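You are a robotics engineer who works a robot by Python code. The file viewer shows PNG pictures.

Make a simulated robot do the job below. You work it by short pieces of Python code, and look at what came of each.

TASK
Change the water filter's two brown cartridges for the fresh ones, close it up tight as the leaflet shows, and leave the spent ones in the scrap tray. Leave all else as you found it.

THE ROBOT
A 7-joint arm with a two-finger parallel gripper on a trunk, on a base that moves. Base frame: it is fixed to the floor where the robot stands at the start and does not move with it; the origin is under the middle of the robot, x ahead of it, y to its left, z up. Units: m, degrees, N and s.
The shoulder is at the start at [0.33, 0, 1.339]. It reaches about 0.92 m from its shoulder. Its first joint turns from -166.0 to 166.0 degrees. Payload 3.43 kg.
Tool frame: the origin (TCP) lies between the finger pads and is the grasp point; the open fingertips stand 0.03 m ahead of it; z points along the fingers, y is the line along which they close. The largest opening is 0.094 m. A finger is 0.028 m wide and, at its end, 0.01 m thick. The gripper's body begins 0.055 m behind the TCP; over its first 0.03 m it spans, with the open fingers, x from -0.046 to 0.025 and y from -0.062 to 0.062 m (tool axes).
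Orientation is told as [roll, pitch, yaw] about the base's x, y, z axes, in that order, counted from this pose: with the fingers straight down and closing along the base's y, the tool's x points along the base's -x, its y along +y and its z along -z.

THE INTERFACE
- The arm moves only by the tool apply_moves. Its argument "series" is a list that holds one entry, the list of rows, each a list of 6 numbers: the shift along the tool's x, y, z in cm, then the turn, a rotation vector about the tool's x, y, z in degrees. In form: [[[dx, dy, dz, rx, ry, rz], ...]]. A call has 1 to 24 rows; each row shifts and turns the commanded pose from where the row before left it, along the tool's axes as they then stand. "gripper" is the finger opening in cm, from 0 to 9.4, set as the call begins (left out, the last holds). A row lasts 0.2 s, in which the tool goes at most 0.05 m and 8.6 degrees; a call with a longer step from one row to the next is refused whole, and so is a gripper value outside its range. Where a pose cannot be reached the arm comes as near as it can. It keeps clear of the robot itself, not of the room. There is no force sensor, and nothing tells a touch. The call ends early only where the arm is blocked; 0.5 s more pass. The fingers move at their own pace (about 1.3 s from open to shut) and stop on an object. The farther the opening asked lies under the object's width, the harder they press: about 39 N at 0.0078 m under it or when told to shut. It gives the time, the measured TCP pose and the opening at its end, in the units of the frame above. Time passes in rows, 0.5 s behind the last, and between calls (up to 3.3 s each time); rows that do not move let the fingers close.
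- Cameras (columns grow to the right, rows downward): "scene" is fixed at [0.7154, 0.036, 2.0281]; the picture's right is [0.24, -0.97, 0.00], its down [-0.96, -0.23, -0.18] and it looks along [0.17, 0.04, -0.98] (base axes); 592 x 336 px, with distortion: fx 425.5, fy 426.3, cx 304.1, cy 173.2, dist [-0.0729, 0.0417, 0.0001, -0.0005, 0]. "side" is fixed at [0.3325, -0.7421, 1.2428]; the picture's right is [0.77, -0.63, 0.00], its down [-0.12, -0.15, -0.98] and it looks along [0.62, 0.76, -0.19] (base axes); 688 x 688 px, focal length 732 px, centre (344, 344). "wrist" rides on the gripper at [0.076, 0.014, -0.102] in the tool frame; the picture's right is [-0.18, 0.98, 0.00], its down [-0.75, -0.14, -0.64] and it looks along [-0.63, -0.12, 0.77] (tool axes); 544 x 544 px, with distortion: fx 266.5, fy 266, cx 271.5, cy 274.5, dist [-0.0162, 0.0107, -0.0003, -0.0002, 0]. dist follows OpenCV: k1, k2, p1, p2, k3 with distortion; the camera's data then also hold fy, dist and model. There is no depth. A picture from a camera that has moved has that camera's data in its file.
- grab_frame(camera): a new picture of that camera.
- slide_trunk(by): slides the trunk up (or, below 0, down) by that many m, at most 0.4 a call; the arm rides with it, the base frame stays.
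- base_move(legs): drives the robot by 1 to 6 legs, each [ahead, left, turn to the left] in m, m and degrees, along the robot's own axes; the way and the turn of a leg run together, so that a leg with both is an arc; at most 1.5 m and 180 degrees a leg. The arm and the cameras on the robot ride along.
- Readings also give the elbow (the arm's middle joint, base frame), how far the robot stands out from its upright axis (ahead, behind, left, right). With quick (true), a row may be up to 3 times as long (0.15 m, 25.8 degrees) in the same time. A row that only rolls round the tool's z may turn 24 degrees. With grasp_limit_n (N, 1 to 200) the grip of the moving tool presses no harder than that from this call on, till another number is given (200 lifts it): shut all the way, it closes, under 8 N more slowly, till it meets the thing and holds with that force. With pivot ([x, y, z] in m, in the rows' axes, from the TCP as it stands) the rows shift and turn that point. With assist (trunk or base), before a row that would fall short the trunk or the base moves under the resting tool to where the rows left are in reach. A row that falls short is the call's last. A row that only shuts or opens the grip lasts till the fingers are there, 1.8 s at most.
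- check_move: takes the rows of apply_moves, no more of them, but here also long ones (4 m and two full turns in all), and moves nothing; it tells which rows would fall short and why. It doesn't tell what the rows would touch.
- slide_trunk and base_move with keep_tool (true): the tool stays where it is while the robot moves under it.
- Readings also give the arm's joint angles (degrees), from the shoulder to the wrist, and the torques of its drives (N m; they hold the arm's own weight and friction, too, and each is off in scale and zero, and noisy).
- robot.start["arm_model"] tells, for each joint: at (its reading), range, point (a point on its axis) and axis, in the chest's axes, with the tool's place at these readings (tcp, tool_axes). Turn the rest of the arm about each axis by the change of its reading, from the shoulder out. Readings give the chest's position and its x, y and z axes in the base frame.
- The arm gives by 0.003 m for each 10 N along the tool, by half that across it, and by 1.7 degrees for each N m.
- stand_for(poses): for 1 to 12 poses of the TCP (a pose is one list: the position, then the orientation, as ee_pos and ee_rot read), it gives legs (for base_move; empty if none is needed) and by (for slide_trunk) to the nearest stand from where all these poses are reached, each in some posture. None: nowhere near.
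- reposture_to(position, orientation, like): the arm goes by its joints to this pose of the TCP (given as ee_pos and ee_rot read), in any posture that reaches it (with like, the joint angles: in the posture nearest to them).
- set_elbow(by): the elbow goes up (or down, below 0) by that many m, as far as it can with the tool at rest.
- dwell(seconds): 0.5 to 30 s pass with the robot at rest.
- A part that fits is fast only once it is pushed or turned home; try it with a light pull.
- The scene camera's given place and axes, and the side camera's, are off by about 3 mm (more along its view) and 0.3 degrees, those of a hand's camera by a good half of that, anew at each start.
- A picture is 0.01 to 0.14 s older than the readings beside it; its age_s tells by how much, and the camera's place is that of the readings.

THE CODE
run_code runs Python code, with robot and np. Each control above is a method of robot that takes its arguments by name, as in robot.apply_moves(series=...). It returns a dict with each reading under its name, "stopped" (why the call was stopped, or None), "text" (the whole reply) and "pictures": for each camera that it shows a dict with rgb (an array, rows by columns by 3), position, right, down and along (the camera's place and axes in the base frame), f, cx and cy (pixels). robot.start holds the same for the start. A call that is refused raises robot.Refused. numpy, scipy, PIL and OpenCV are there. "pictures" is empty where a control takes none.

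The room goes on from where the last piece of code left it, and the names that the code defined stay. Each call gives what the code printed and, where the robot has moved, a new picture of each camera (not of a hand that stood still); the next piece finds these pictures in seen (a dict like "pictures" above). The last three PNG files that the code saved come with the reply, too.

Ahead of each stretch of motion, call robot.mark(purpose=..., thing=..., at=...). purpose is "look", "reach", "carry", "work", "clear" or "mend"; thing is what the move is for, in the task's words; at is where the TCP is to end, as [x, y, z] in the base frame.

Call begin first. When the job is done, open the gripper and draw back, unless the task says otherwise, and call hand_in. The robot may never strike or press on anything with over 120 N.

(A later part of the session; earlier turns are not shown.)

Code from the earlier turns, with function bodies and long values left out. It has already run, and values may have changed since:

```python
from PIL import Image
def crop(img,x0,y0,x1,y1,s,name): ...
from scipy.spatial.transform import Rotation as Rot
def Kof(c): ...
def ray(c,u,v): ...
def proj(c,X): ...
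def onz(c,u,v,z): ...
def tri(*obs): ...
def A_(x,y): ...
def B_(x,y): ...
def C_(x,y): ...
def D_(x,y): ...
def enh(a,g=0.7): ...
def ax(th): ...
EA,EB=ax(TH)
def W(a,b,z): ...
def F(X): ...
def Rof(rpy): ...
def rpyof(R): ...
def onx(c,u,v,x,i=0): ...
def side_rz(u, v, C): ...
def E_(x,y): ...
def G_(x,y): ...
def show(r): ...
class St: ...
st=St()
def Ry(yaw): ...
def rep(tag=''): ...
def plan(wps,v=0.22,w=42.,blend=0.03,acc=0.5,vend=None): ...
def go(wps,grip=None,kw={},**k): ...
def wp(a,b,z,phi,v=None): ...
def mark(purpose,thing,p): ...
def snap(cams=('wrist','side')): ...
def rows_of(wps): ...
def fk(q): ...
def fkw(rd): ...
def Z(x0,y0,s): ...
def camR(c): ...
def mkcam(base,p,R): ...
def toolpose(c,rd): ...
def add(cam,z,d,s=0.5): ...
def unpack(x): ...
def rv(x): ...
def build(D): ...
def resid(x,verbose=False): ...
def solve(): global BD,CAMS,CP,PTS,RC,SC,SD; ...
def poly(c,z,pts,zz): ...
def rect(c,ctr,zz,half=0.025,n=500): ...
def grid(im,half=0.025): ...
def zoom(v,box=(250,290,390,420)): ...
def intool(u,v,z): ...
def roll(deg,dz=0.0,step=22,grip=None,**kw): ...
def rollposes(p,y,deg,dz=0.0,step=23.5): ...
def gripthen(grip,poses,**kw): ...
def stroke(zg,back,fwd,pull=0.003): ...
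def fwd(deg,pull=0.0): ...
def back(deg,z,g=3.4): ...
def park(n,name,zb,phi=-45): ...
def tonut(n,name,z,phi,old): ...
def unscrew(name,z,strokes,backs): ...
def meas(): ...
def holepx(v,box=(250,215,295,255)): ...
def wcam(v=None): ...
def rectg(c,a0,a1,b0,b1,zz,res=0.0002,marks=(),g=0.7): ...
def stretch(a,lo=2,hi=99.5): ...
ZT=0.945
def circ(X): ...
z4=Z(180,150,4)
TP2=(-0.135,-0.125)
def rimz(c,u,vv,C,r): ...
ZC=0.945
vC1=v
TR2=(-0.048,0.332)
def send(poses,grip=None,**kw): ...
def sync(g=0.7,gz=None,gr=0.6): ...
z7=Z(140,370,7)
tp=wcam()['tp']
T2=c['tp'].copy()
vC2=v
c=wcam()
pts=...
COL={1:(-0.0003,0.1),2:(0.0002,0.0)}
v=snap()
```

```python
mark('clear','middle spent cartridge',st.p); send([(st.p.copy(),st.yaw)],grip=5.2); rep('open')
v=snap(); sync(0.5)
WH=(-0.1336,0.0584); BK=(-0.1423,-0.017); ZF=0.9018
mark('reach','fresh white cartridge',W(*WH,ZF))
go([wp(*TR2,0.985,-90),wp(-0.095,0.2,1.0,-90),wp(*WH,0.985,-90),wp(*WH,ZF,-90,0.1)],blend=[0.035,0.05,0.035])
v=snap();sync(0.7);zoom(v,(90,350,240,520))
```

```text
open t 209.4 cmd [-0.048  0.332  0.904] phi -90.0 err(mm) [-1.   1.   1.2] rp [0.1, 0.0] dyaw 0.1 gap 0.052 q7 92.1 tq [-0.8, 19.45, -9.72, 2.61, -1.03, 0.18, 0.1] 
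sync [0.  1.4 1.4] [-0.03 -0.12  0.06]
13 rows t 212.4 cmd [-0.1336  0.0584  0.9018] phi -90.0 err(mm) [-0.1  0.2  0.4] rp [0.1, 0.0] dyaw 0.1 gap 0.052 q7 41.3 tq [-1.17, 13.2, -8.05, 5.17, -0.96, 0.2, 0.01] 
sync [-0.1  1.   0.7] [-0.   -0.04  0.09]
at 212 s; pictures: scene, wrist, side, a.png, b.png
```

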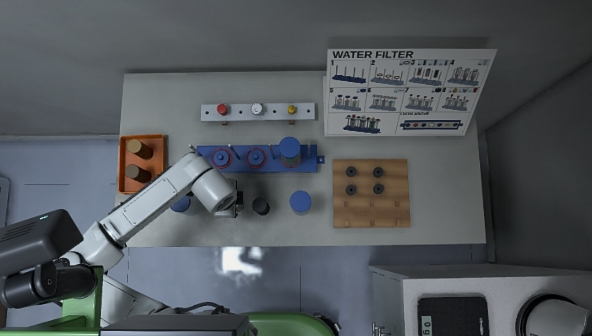

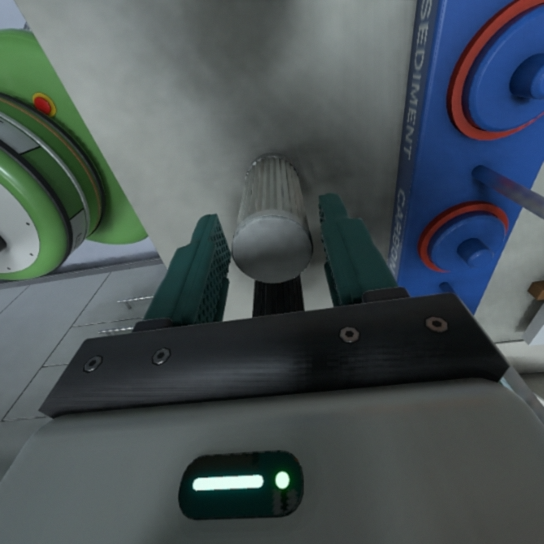

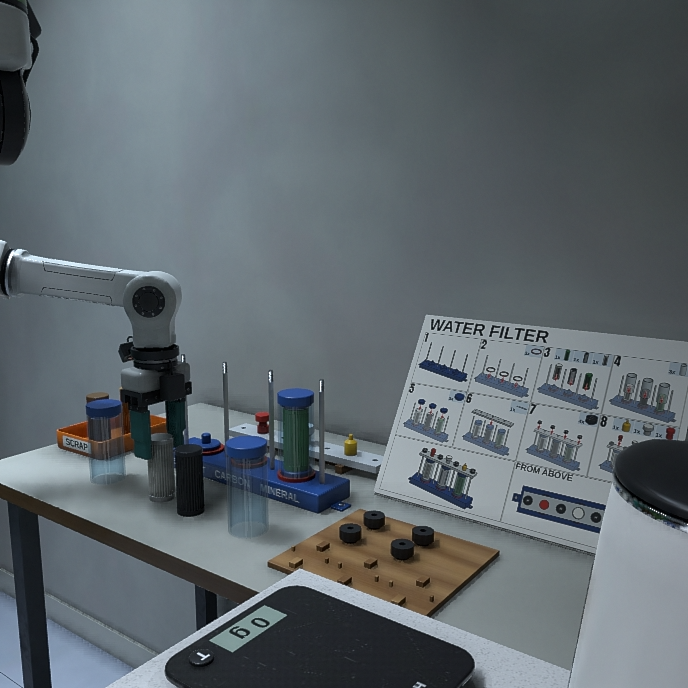

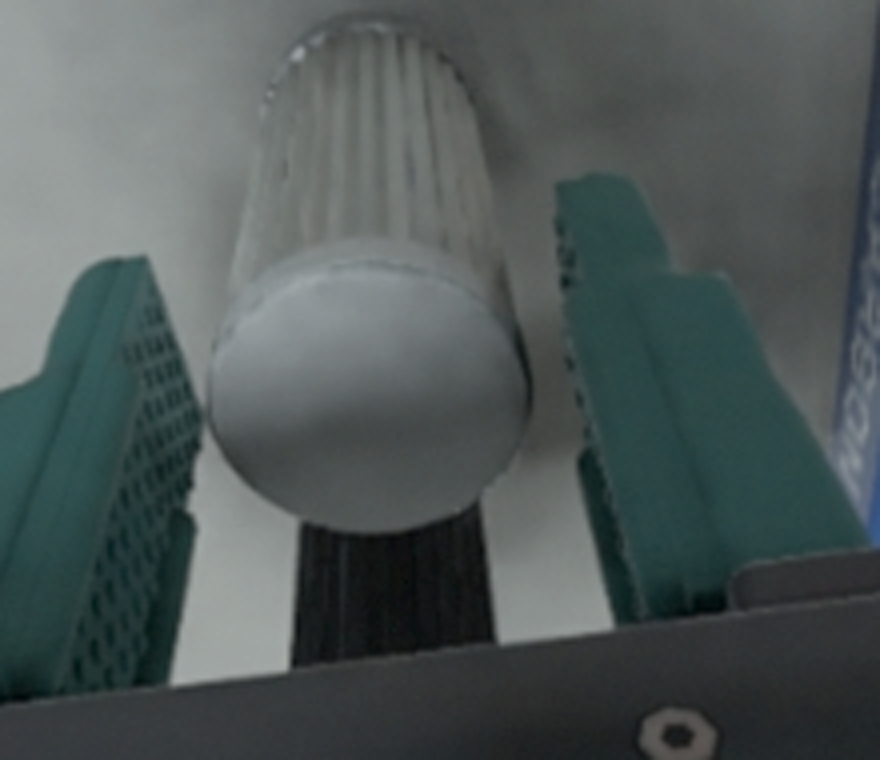

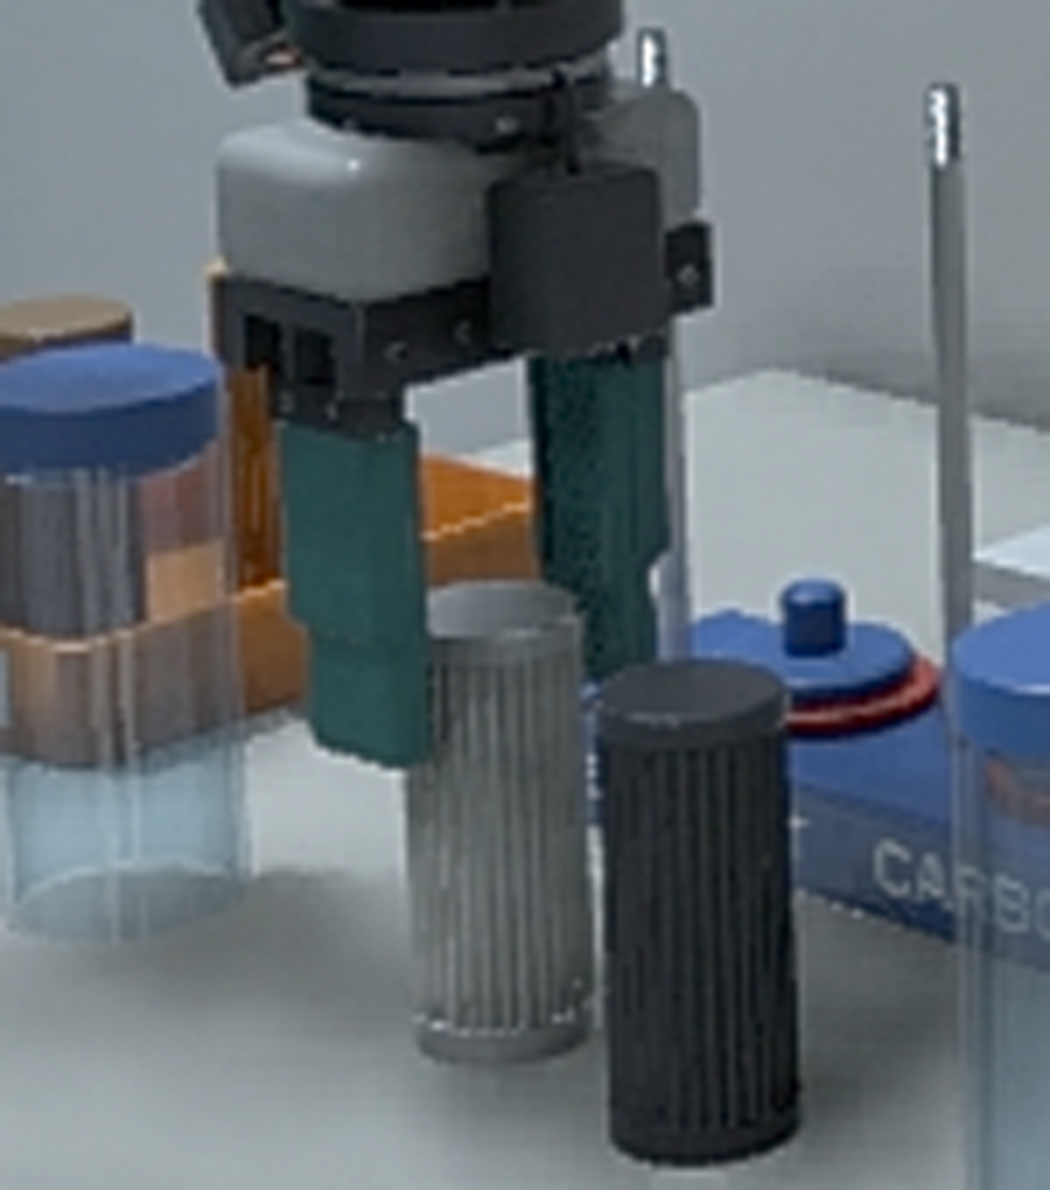

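```python
c=wcam()
pts=[(207,400),(229,466),(295,518),(375,534),(462,509),(517,452),(532,392),(503,322),(440,280),(372,269),(293,287),(232,338)]
off=circ([intool(*z4(*p),c['tp'][2]-0.8966) for p in pts]);print('tool',off,F(c['tp']))
send([(st.p.copy(),st.yaw)],grip=0);rep('closed')
vW=snap()
tgt=(COL[1][0],COL[1][1]-off[0][0])
mark('carry','fresh white cartridge',W(*tgt,0.9455))
go([wp(*WH,0.99,-90,0.15),wp(-0.06,tgt[1],1.0,-90),wp(*tgt,0.995,-90,0.12),wp(*tgt,0.967,-90,0.05)],v=0.16,blend=[0.04,0.025,0.015],acc=0.4)
v=snap();sync(0.7);zoom(v,(150,330,270,480))
```

```text
tool (array([-0.0024,  0.    ]), np.float64(0.0198), np.float64(0.00019)) [-0.1337  0.0594  0.9025]
closed t 213.8 cmd [-0.1337  0.0591  0.9023] phi -89.9 err(mm) [ 0.9  0.3 -1.5] rp [0.1, 0.0] dyaw -0.0 gap 0.0376 q7 41.2 tq [-0.64, 13.17, -8.07, 5.3, -0.98, 0.18, 0.03] 
11 rows t 216.5 cmd [-0.0003  0.1024  0.967 ] phi -90.0 err(mm) [ 0.5 -1.3  0.3] rp [0.1, 0.0] dyaw 0.1 gap 0.0376 q7 54.6 tq [-0.45, 17.74, -10.45, 3.41, -1.06, 0.2, 0.15] 
sync [ 0.3 -1.7  0.3] [-0.07 -0.02  0.04]
at 216 s; pictures: scene, wrist, side, a.png, b.png
```

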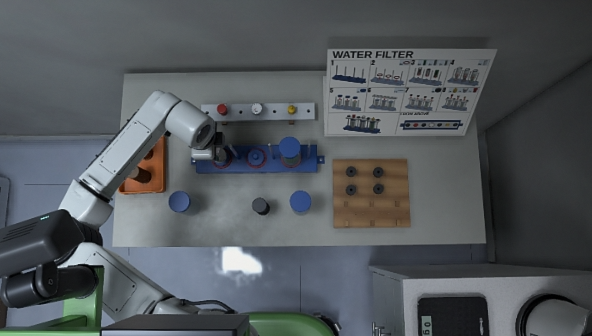

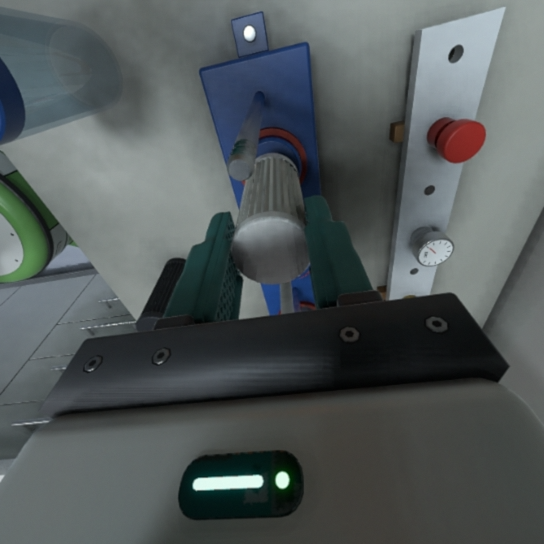

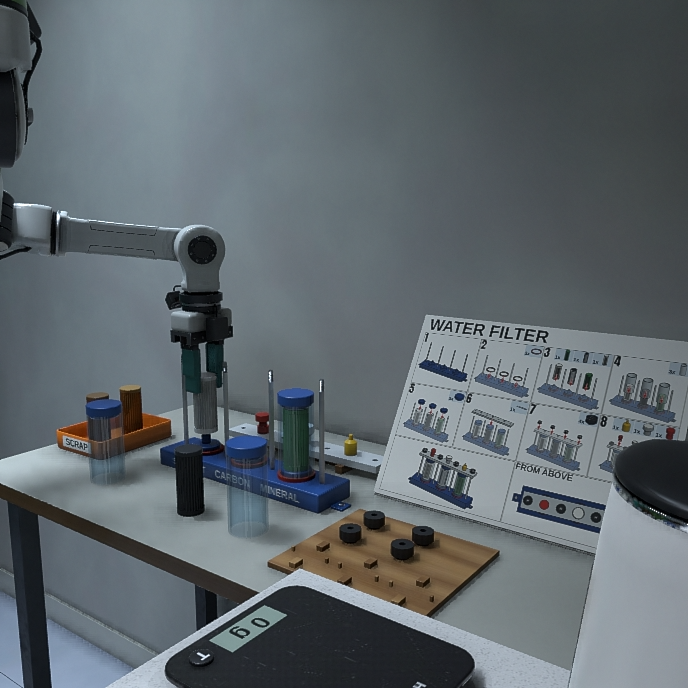

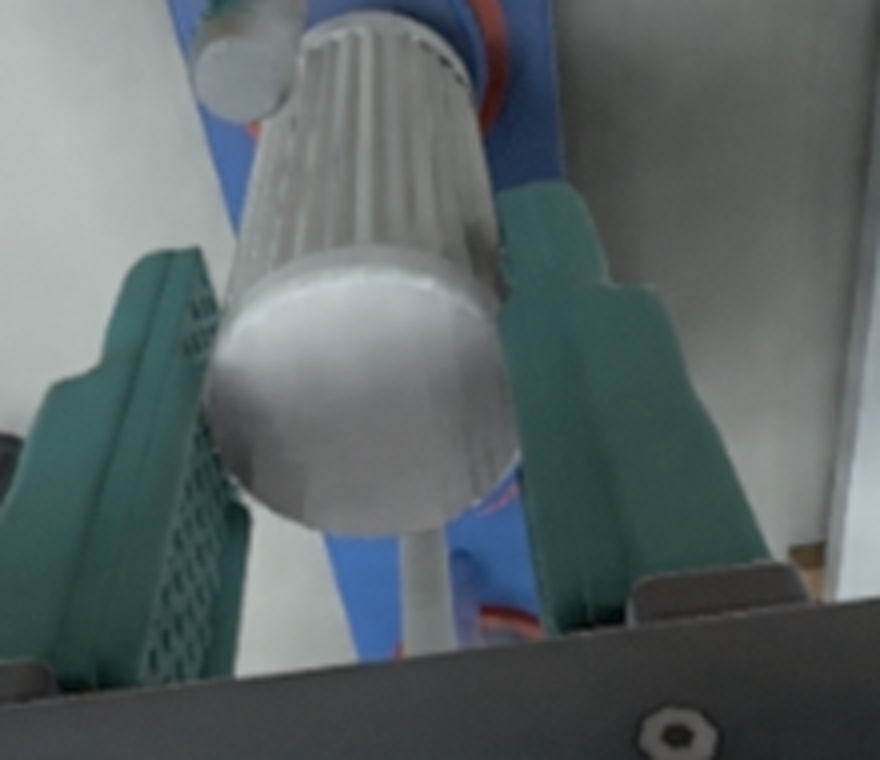

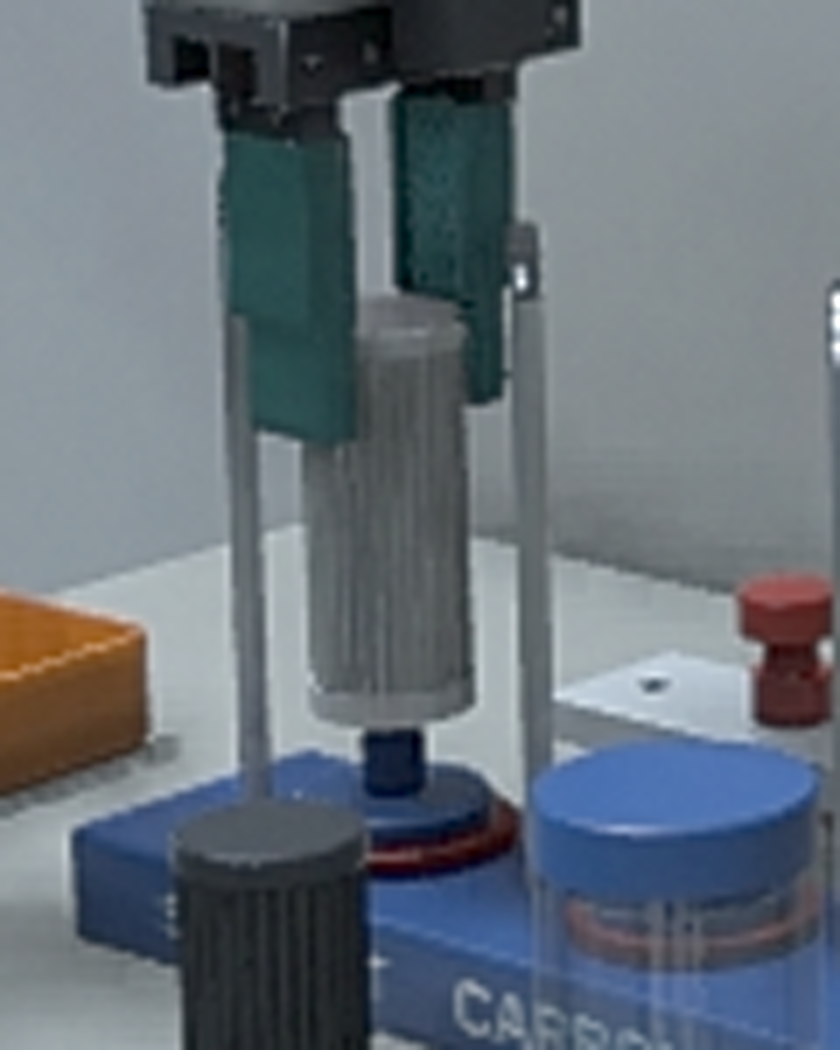

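```python
c=wcam();print(F(c['tp']),rpyof(c['tR']))
print('rod1',F(onz(c,*z4(238,66),0.9928)))
zb=c['tp'][2]-0.1018
im1=rectg(c,-0.04,0.04,0.06,0.14,zb,res=0.000125,marks=[COL[1]+(0.0197,)])
im2=rectg(c,-0.04,0.04,0.06,0.14,0.8365,res=0.000125,marks=[COL[1]+(0.03,),COL[1]+(0.0245,)])
c1=wcam(vC1)
im3=rectg(c1,-0.04,0.04,0.06,0.14,0.8436,res=0.000125,marks=[COL[1]+(0.0197,)])
im4=rectg(c1,-0.04,0.04,0.06,0.14,0.8365,res=0.000125,marks=[COL[1]+(0.03,),COL[1]+(0.0245,)])
Image.fromarray(np.vstack([np.hstack([im1,im2]),np.hstack([im3,im4])])).save('a.png')
```

```text
[0.     0.1008 0.9673] [  0.0017  -0.0769 -75.7062]
rod1 [0.0004 0.1509 0.9928]
at 216 s; pictures: a.png
```

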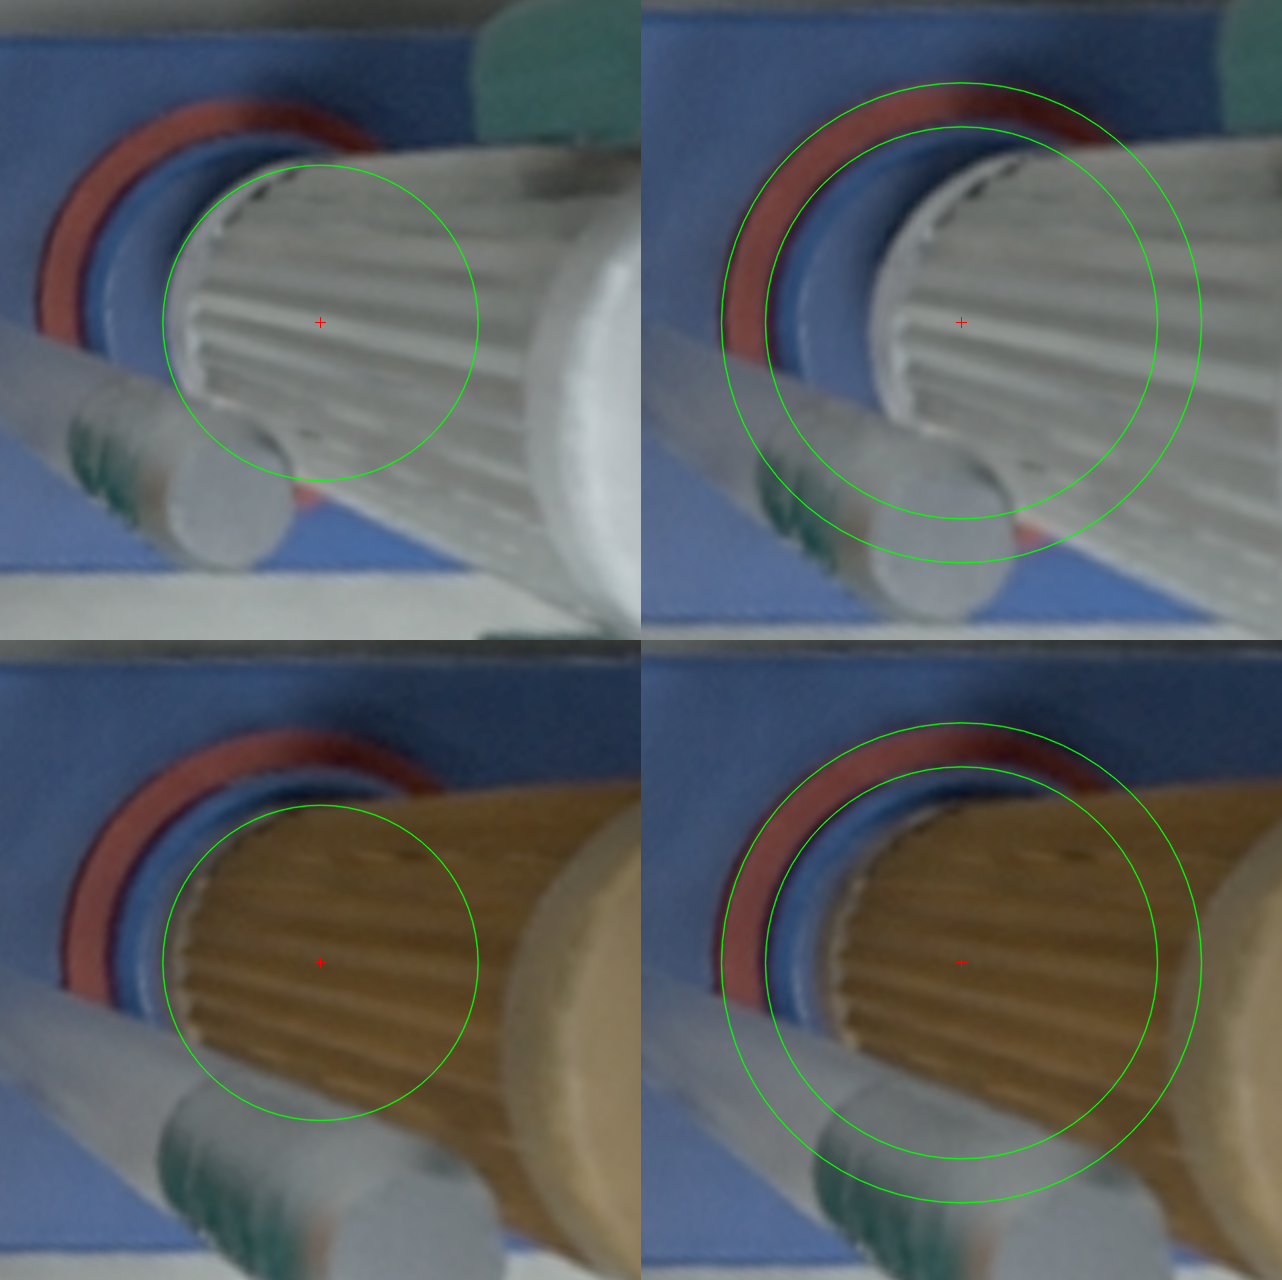

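```python
mark('work','fresh white cartridge',W(*COL[1],0.9455))
a,b,_=F(st.p)
go([wp(a-0.0002,b-0.0002,0.9425,-90,0.025)])
v=snap();zoom(v,(150,330,270,480))
```

```text
5 rows t 217.7 cmd [-0.0003  0.1011  0.9425] phi -90.0 err(mm) [-0.3 -0.3  2.8] rp [-0.2, 0.0] dyaw 0.2 gap 0.0376 q7 55.6 tq [0.03, 15.83, -8.18, 2.73, -0.55, 0.29, 0.13]
at 218 s; pictures: scene, wrist, side, a.png, b.png
```

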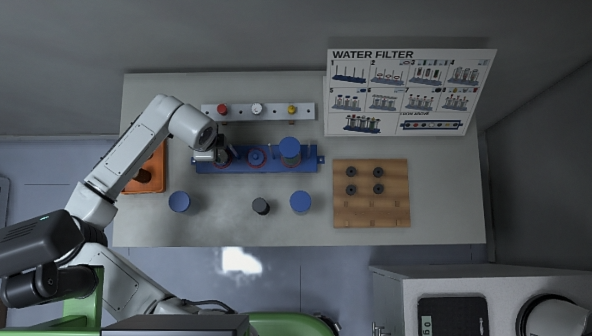

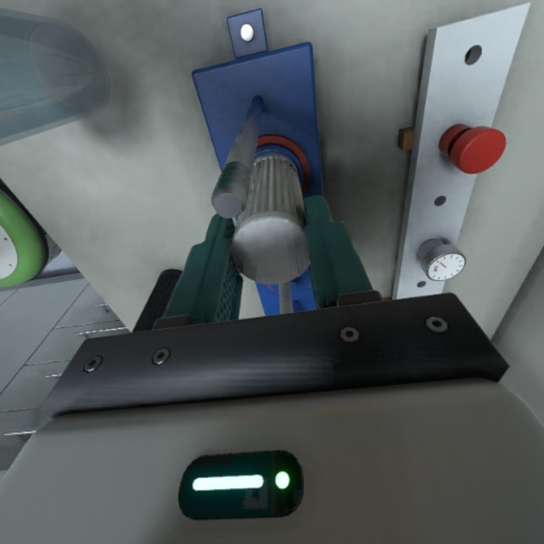

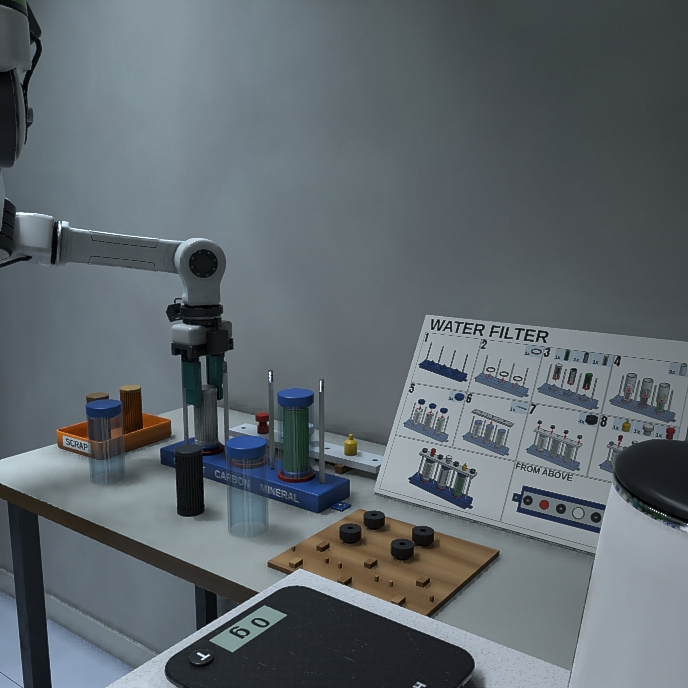

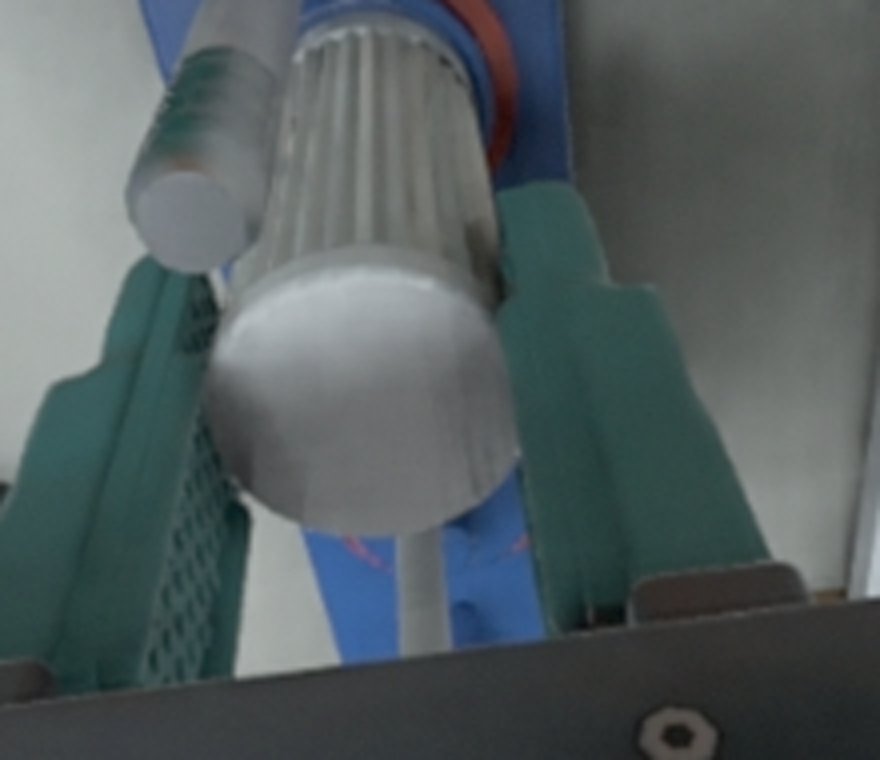

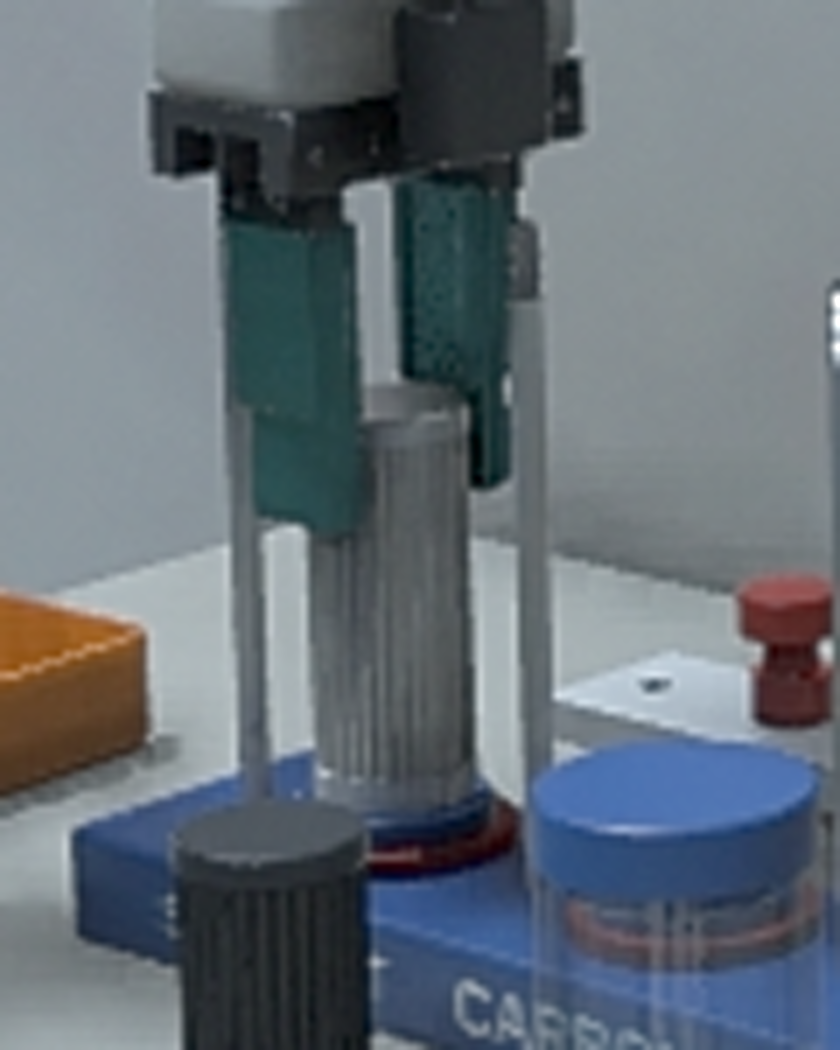

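```python
mark('clear','fresh white cartridge',st.p); send([(st.p.copy(),st.yaw)],grip=5.2); rep('open')
v=snap(); vWs=v; sync(0.5)
a,b,_=F(st.p)
mark('reach','fresh black cartridge',W(*BK,ZF))
go([wp(a,b,1.02,-90),wp(-0.075,0.085,1.02,-90),wp(BK[0],BK[1]-0.001,0.985,-90),wp(BK[0],BK[1]-0.001,ZF,-90,0.1)],blend=[0.025,0.03,0.035])
v=snap();sync(0.7);zoom(v,(120,350,270,530))
```

```text
open t 218.7 cmd [-0.0003  0.1011  0.9425] phi -90.0 err(mm) [-0.2 -0.8  0. ] rp [0.1, 0.0] dyaw -0.4 gap 0.0517 q7 56.0 tq [-1.05, 16.84, -10.15, 4.29, -0.93, 0.26, 0.1] 
sync [ 0.3 -0.1  0.1] [-0.04 -0.17 -0.45]
12 rows t 221.6 cmd [-0.1423 -0.018   0.9018] phi -90.0 err(mm) [ 0.4 -0.4  0. ] rp [0.0, 0.0] dyaw 0.1 gap 0.0517 q7 27.1 tq [-0.91, 12.87, -7.69, 5.36, -0.94, 0.23, 0.07] 
sync [ 0.4 -0.5  0.2] [-0.05  0.02  0.06]
at 222 s; pictures: scene, wrist, side, a.png, b.png
```

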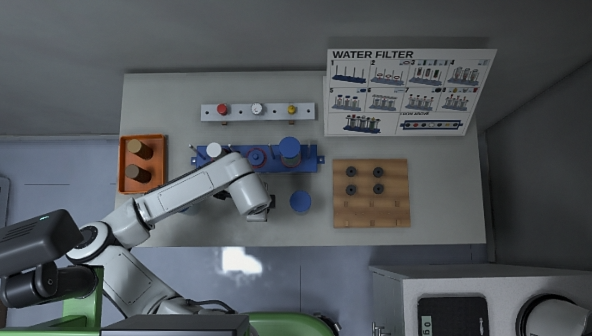

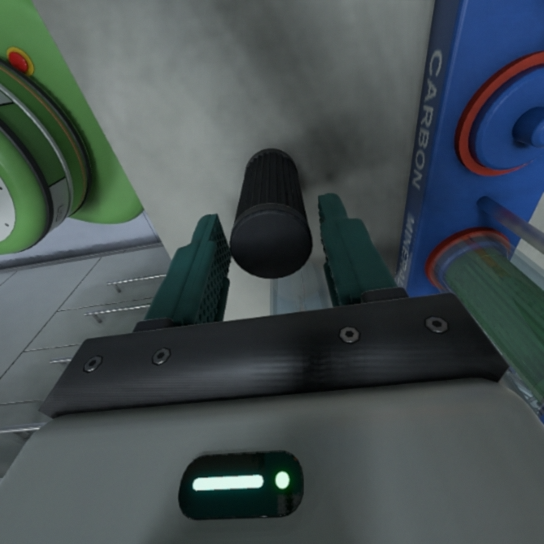

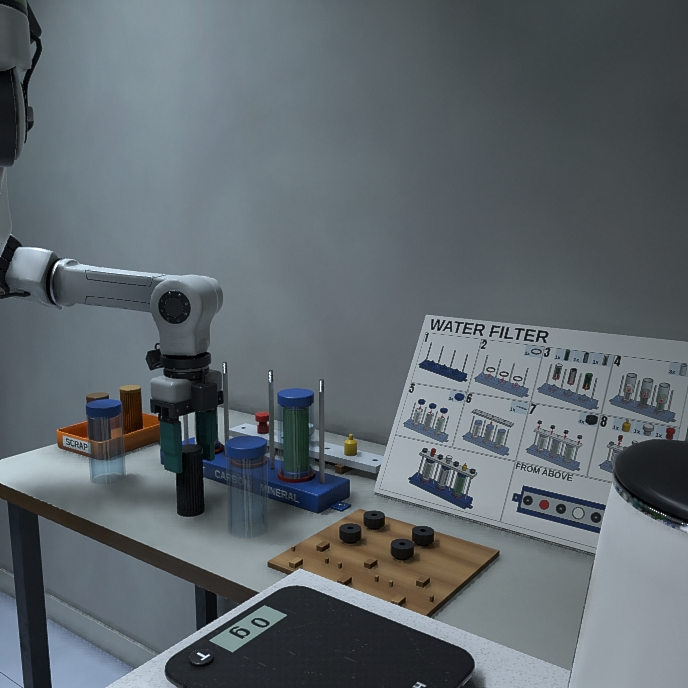

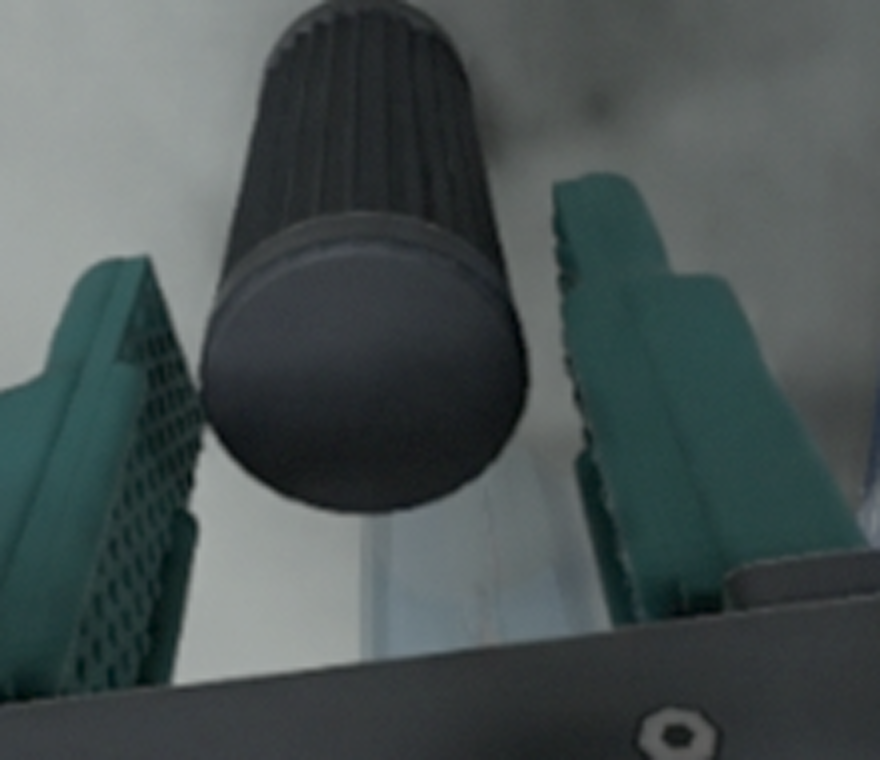

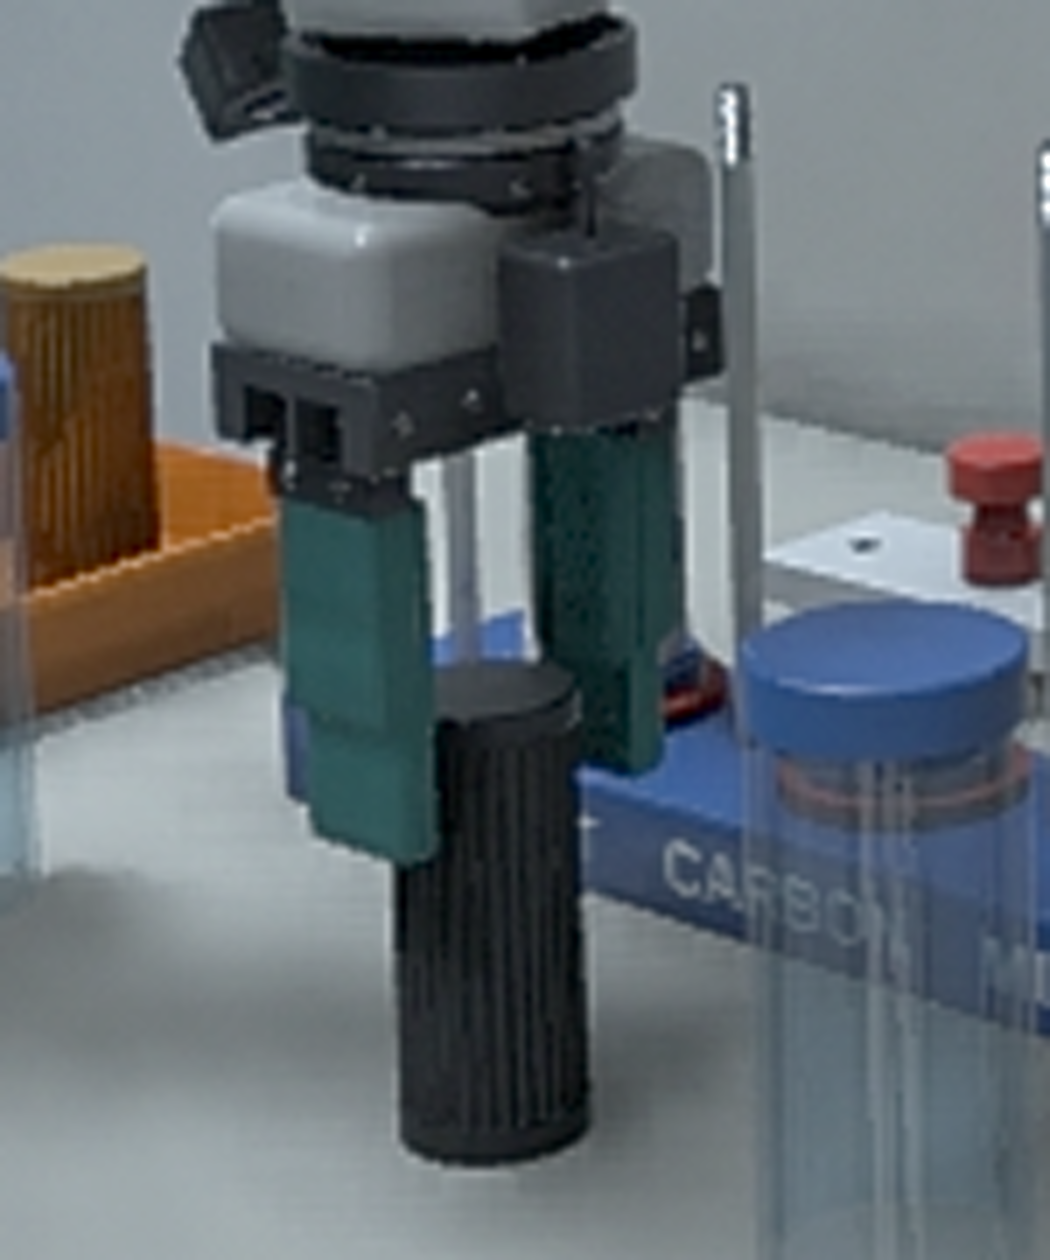

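```python
c=wcam()
pts=[(202,378),(224,445),(290,497),(372,513),(458,488),(513,430),(528,370),(498,298),(436,254),(368,243),(288,262),(227,314)]
off=circ([intool(*z4(*p),c['tp'][2]-0.8966) for p in pts]);print('tool',off,F(c['tp']))
send([(st.p.copy(),st.yaw)],grip=0);rep('closed')
vB=snap(); a,b,_=F(st.p)
tgt=(COL[2][0]-0.0003,COL[2][1]-off[0][0]-0.0006)
mark('carry','fresh black cartridge',W(*tgt,0.9455))
go([wp(a,b,0.99,-90,0.15),wp(-0.06,tgt[1],1.0,-90),wp(*tgt,0.995,-90,0.12),wp(*tgt,0.967,-90,0.05)],v=0.16,blend=[0.04,0.025,0.015],acc=0.4)
v=snap();sync(0.7);zoom(v,(190,330,310,480))
c=wcam();print(F(c['tp']),rpyof(c['tR']))
def cmpcol(c,zb,n,cref,zr,r):
    b0=COL[n][1]
    ims=[rectg(cc,-0.04,0.04,b0-0.04,b0+0.04,zz,res=0.000125,marks=mk) for cc,zz,mk in ((c,zb,[COL[n]+(r,)]),(c,0.8365,[COL[n]+(0.03,),COL[n]+(0.0245,)]),(cref,zr,[COL[n]+(r,)]),(cref,0.8365,[COL[n]+(0.03,),COL[n]+(0.0245,)]))]
    ims=[i[:640,:640] for i in ims]
    Image.fromarray(np.vstack([np.hstack(ims[:2]),np.hstack(ims[2:])])).save('a.png')
cmpcol(c,c['tp'][2]-0.1018,2,wcam(vC2),0.8436,0.0197)
```

```text
tool (array([0.0013, 0.0002]), np.float64(0.0194), np.float64(0.0002)) [-0.1419 -0.0185  0.902 ]
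closed t 222.9 cmd [-0.142  -0.0183  0.9019] phi -90.0 err(mm) [-0.4  0.3  0.2] rp [0.1, 0.0] dyaw 0.0 gap 0.0386 q7 26.9 tq [-0.66, 12.43, -7.48, 5.67, -1.06, 0.1, 0.07] 
11 rows t 225.5 cmd [-0.0001 -0.0019  0.967 ] phi -90.0 err(mm) [ 0.3 -0.1 -0.7] rp [0.1, -0.1] dyaw 0.2 gap 0.0386 q7 40.6 tq [-0.52, 16.76, -10.36, 4.44, -1.02, 0.19, 0.06] 
sync [ 0.4  0.4 -0.2] [-0.08 -0.03  0.17]
[ 0.0003 -0.0015  0.9668] [  0.0108  -0.0882 -75.5808]
at 226 s; pictures: scene, wrist, side, b.png, a.png
```

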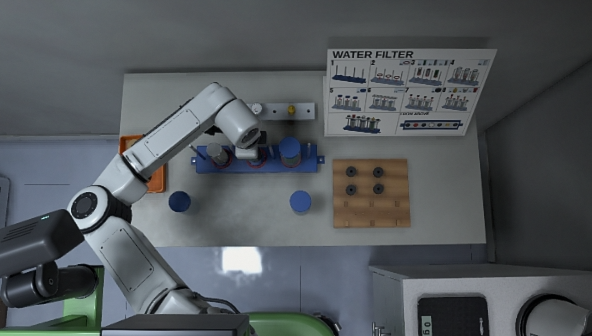

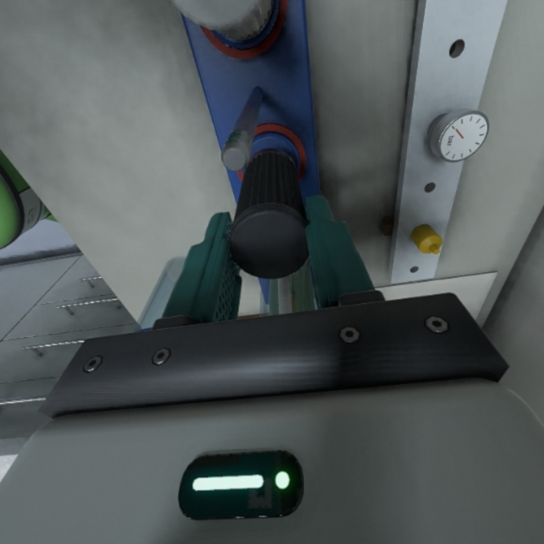

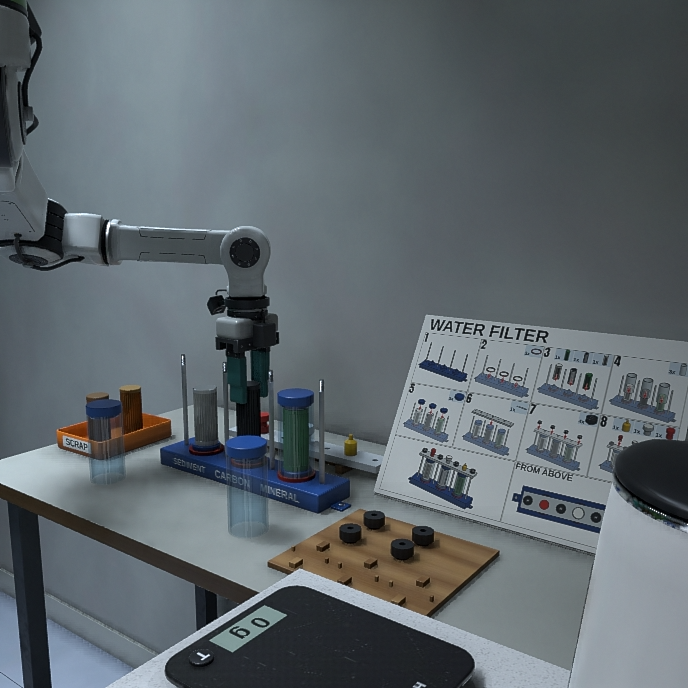

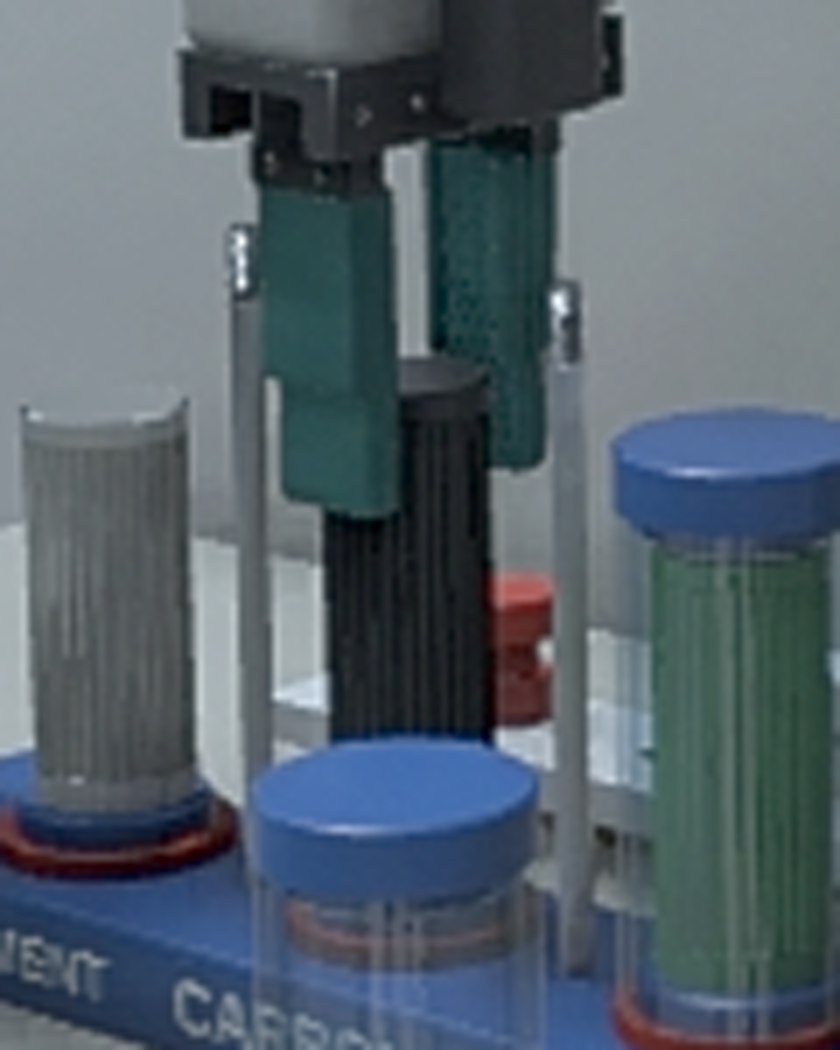

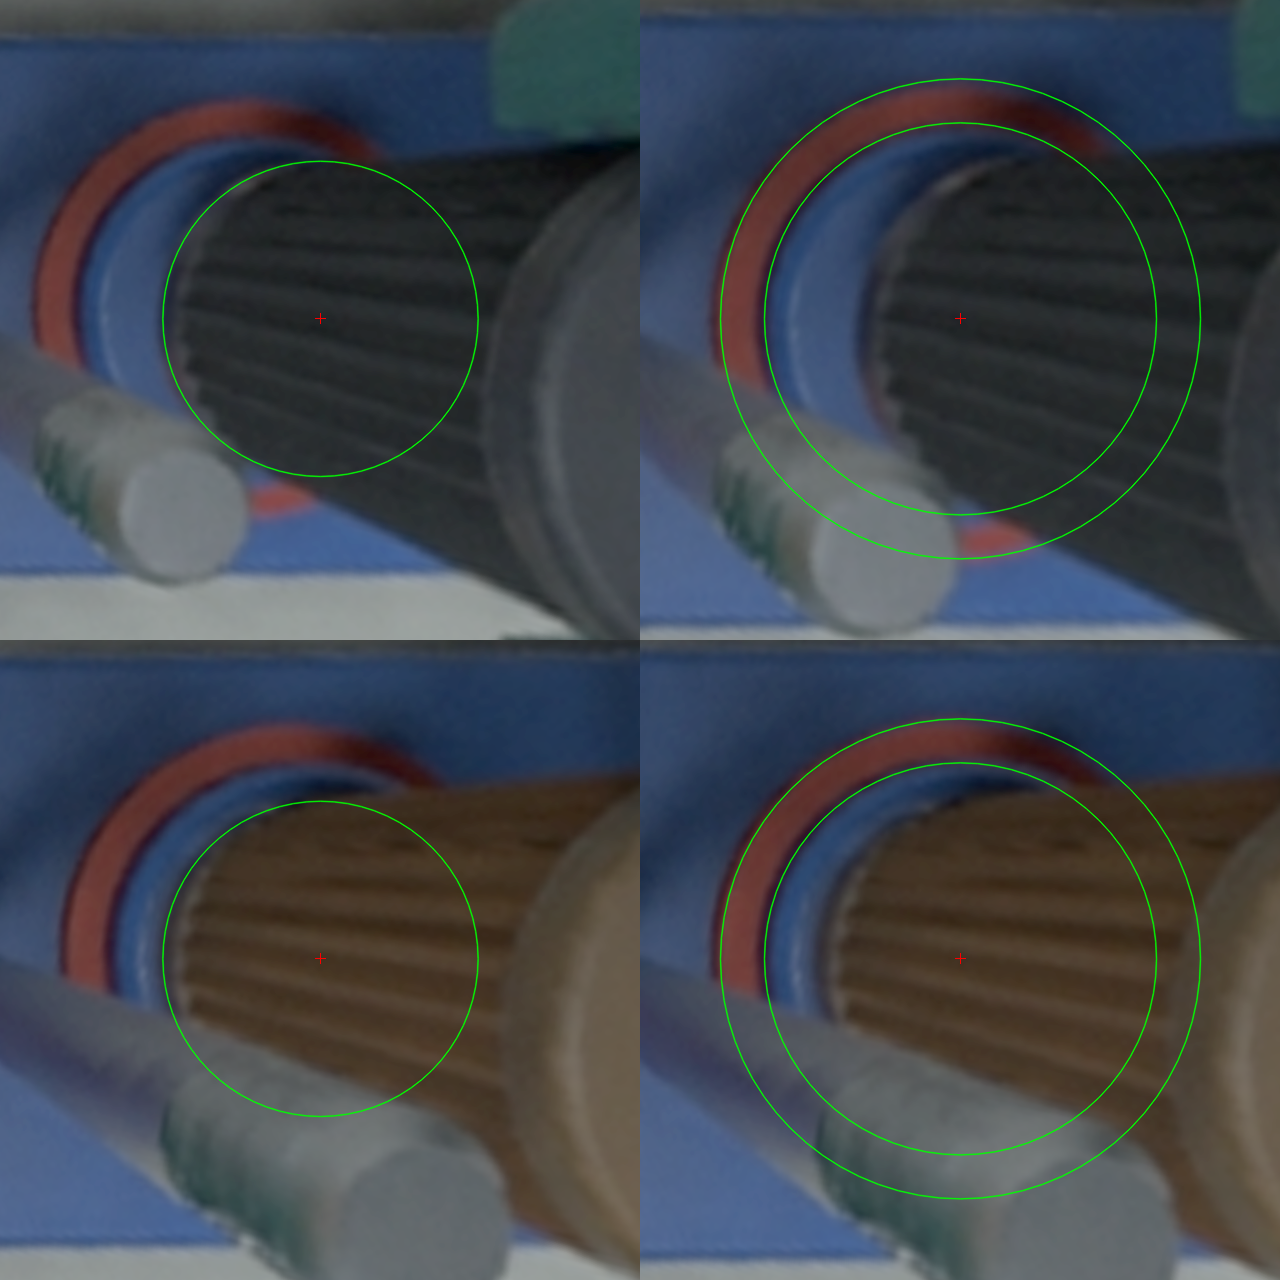

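```python
mark('work','fresh black cartridge',W(*COL[2],0.9455))
a,b,_=F(st.p)
go([wp(a-0.0002,b,0.9422,-90,0.025)])
v=snap();zoom(v,(190,330,310,480));vBs=v
if st.last['ee_pos'][2]<0.9475:
    mark('clear','fresh black cartridge',st.p); send([(st.p.copy(),st.yaw)],grip=6.8); rep('open')
    v=snap(); sync(0.5); a,b,_=F(st.p); t2=F(T2); t2[1]-=0.0015
    mark('reach','middle tube with its cap',W(t2[0],t2[1],0.909))
    go([wp(a,b,1.02,-90),wp(-0.085,-0.015,1.025,-90),wp(t2[0],t2[1],1.0,-90),wp(t2[0],t2[1],0.909,-90,0.1)],blend=[0.025,0.03,0.03])
    v=snap();sync(0.7)
    crop(enh(v['wrist']['rgb'].astype(float),0.7),180,150,400,340,4,'a.png')
```

```text
5 rows t 226.8 cmd [-0.     -0.0016  0.9422] phi -90.0 err(mm) [-1.6 -0.5  3.2] rp [0.0, 0.0] dyaw 0.2 gap 0.0386 q7 41.4 tq [-0.22, 14.5, -7.26, 3.16, -0.19, 0.55, 0.01] 
open t 227.8 cmd [-0.     -0.0016  0.9422] phi -90.0 err(mm) [-1.2 -1.4  0.6] rp [0.0, 0.0] dyaw 0.2 gap 0.0674 q7 41.4 tq [-1.1, 17.05, -9.76, 4.46, -1.03, 0.16, 0.12] 
sync [-1.1 -0.6  0.4] [-0.    0.    0.08]
12 rows t 230.7 cmd [-0.1356 -0.127   0.909 ] phi -90.0 err(mm) [ 0.2  0.5 -2.5] rp [0.0, 0.0] dyaw 0.2 gap 0.0674 q7 12.5 tq [-0.9, 12.68, -7.87, 5.89, -0.81, 0.16, 0.02] 
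sync [ 0.1  0.2 -2.1] [-0.02  0.04  0.06]
at 231 s; pictures: scene, wrist, side, b.png, a.png
```

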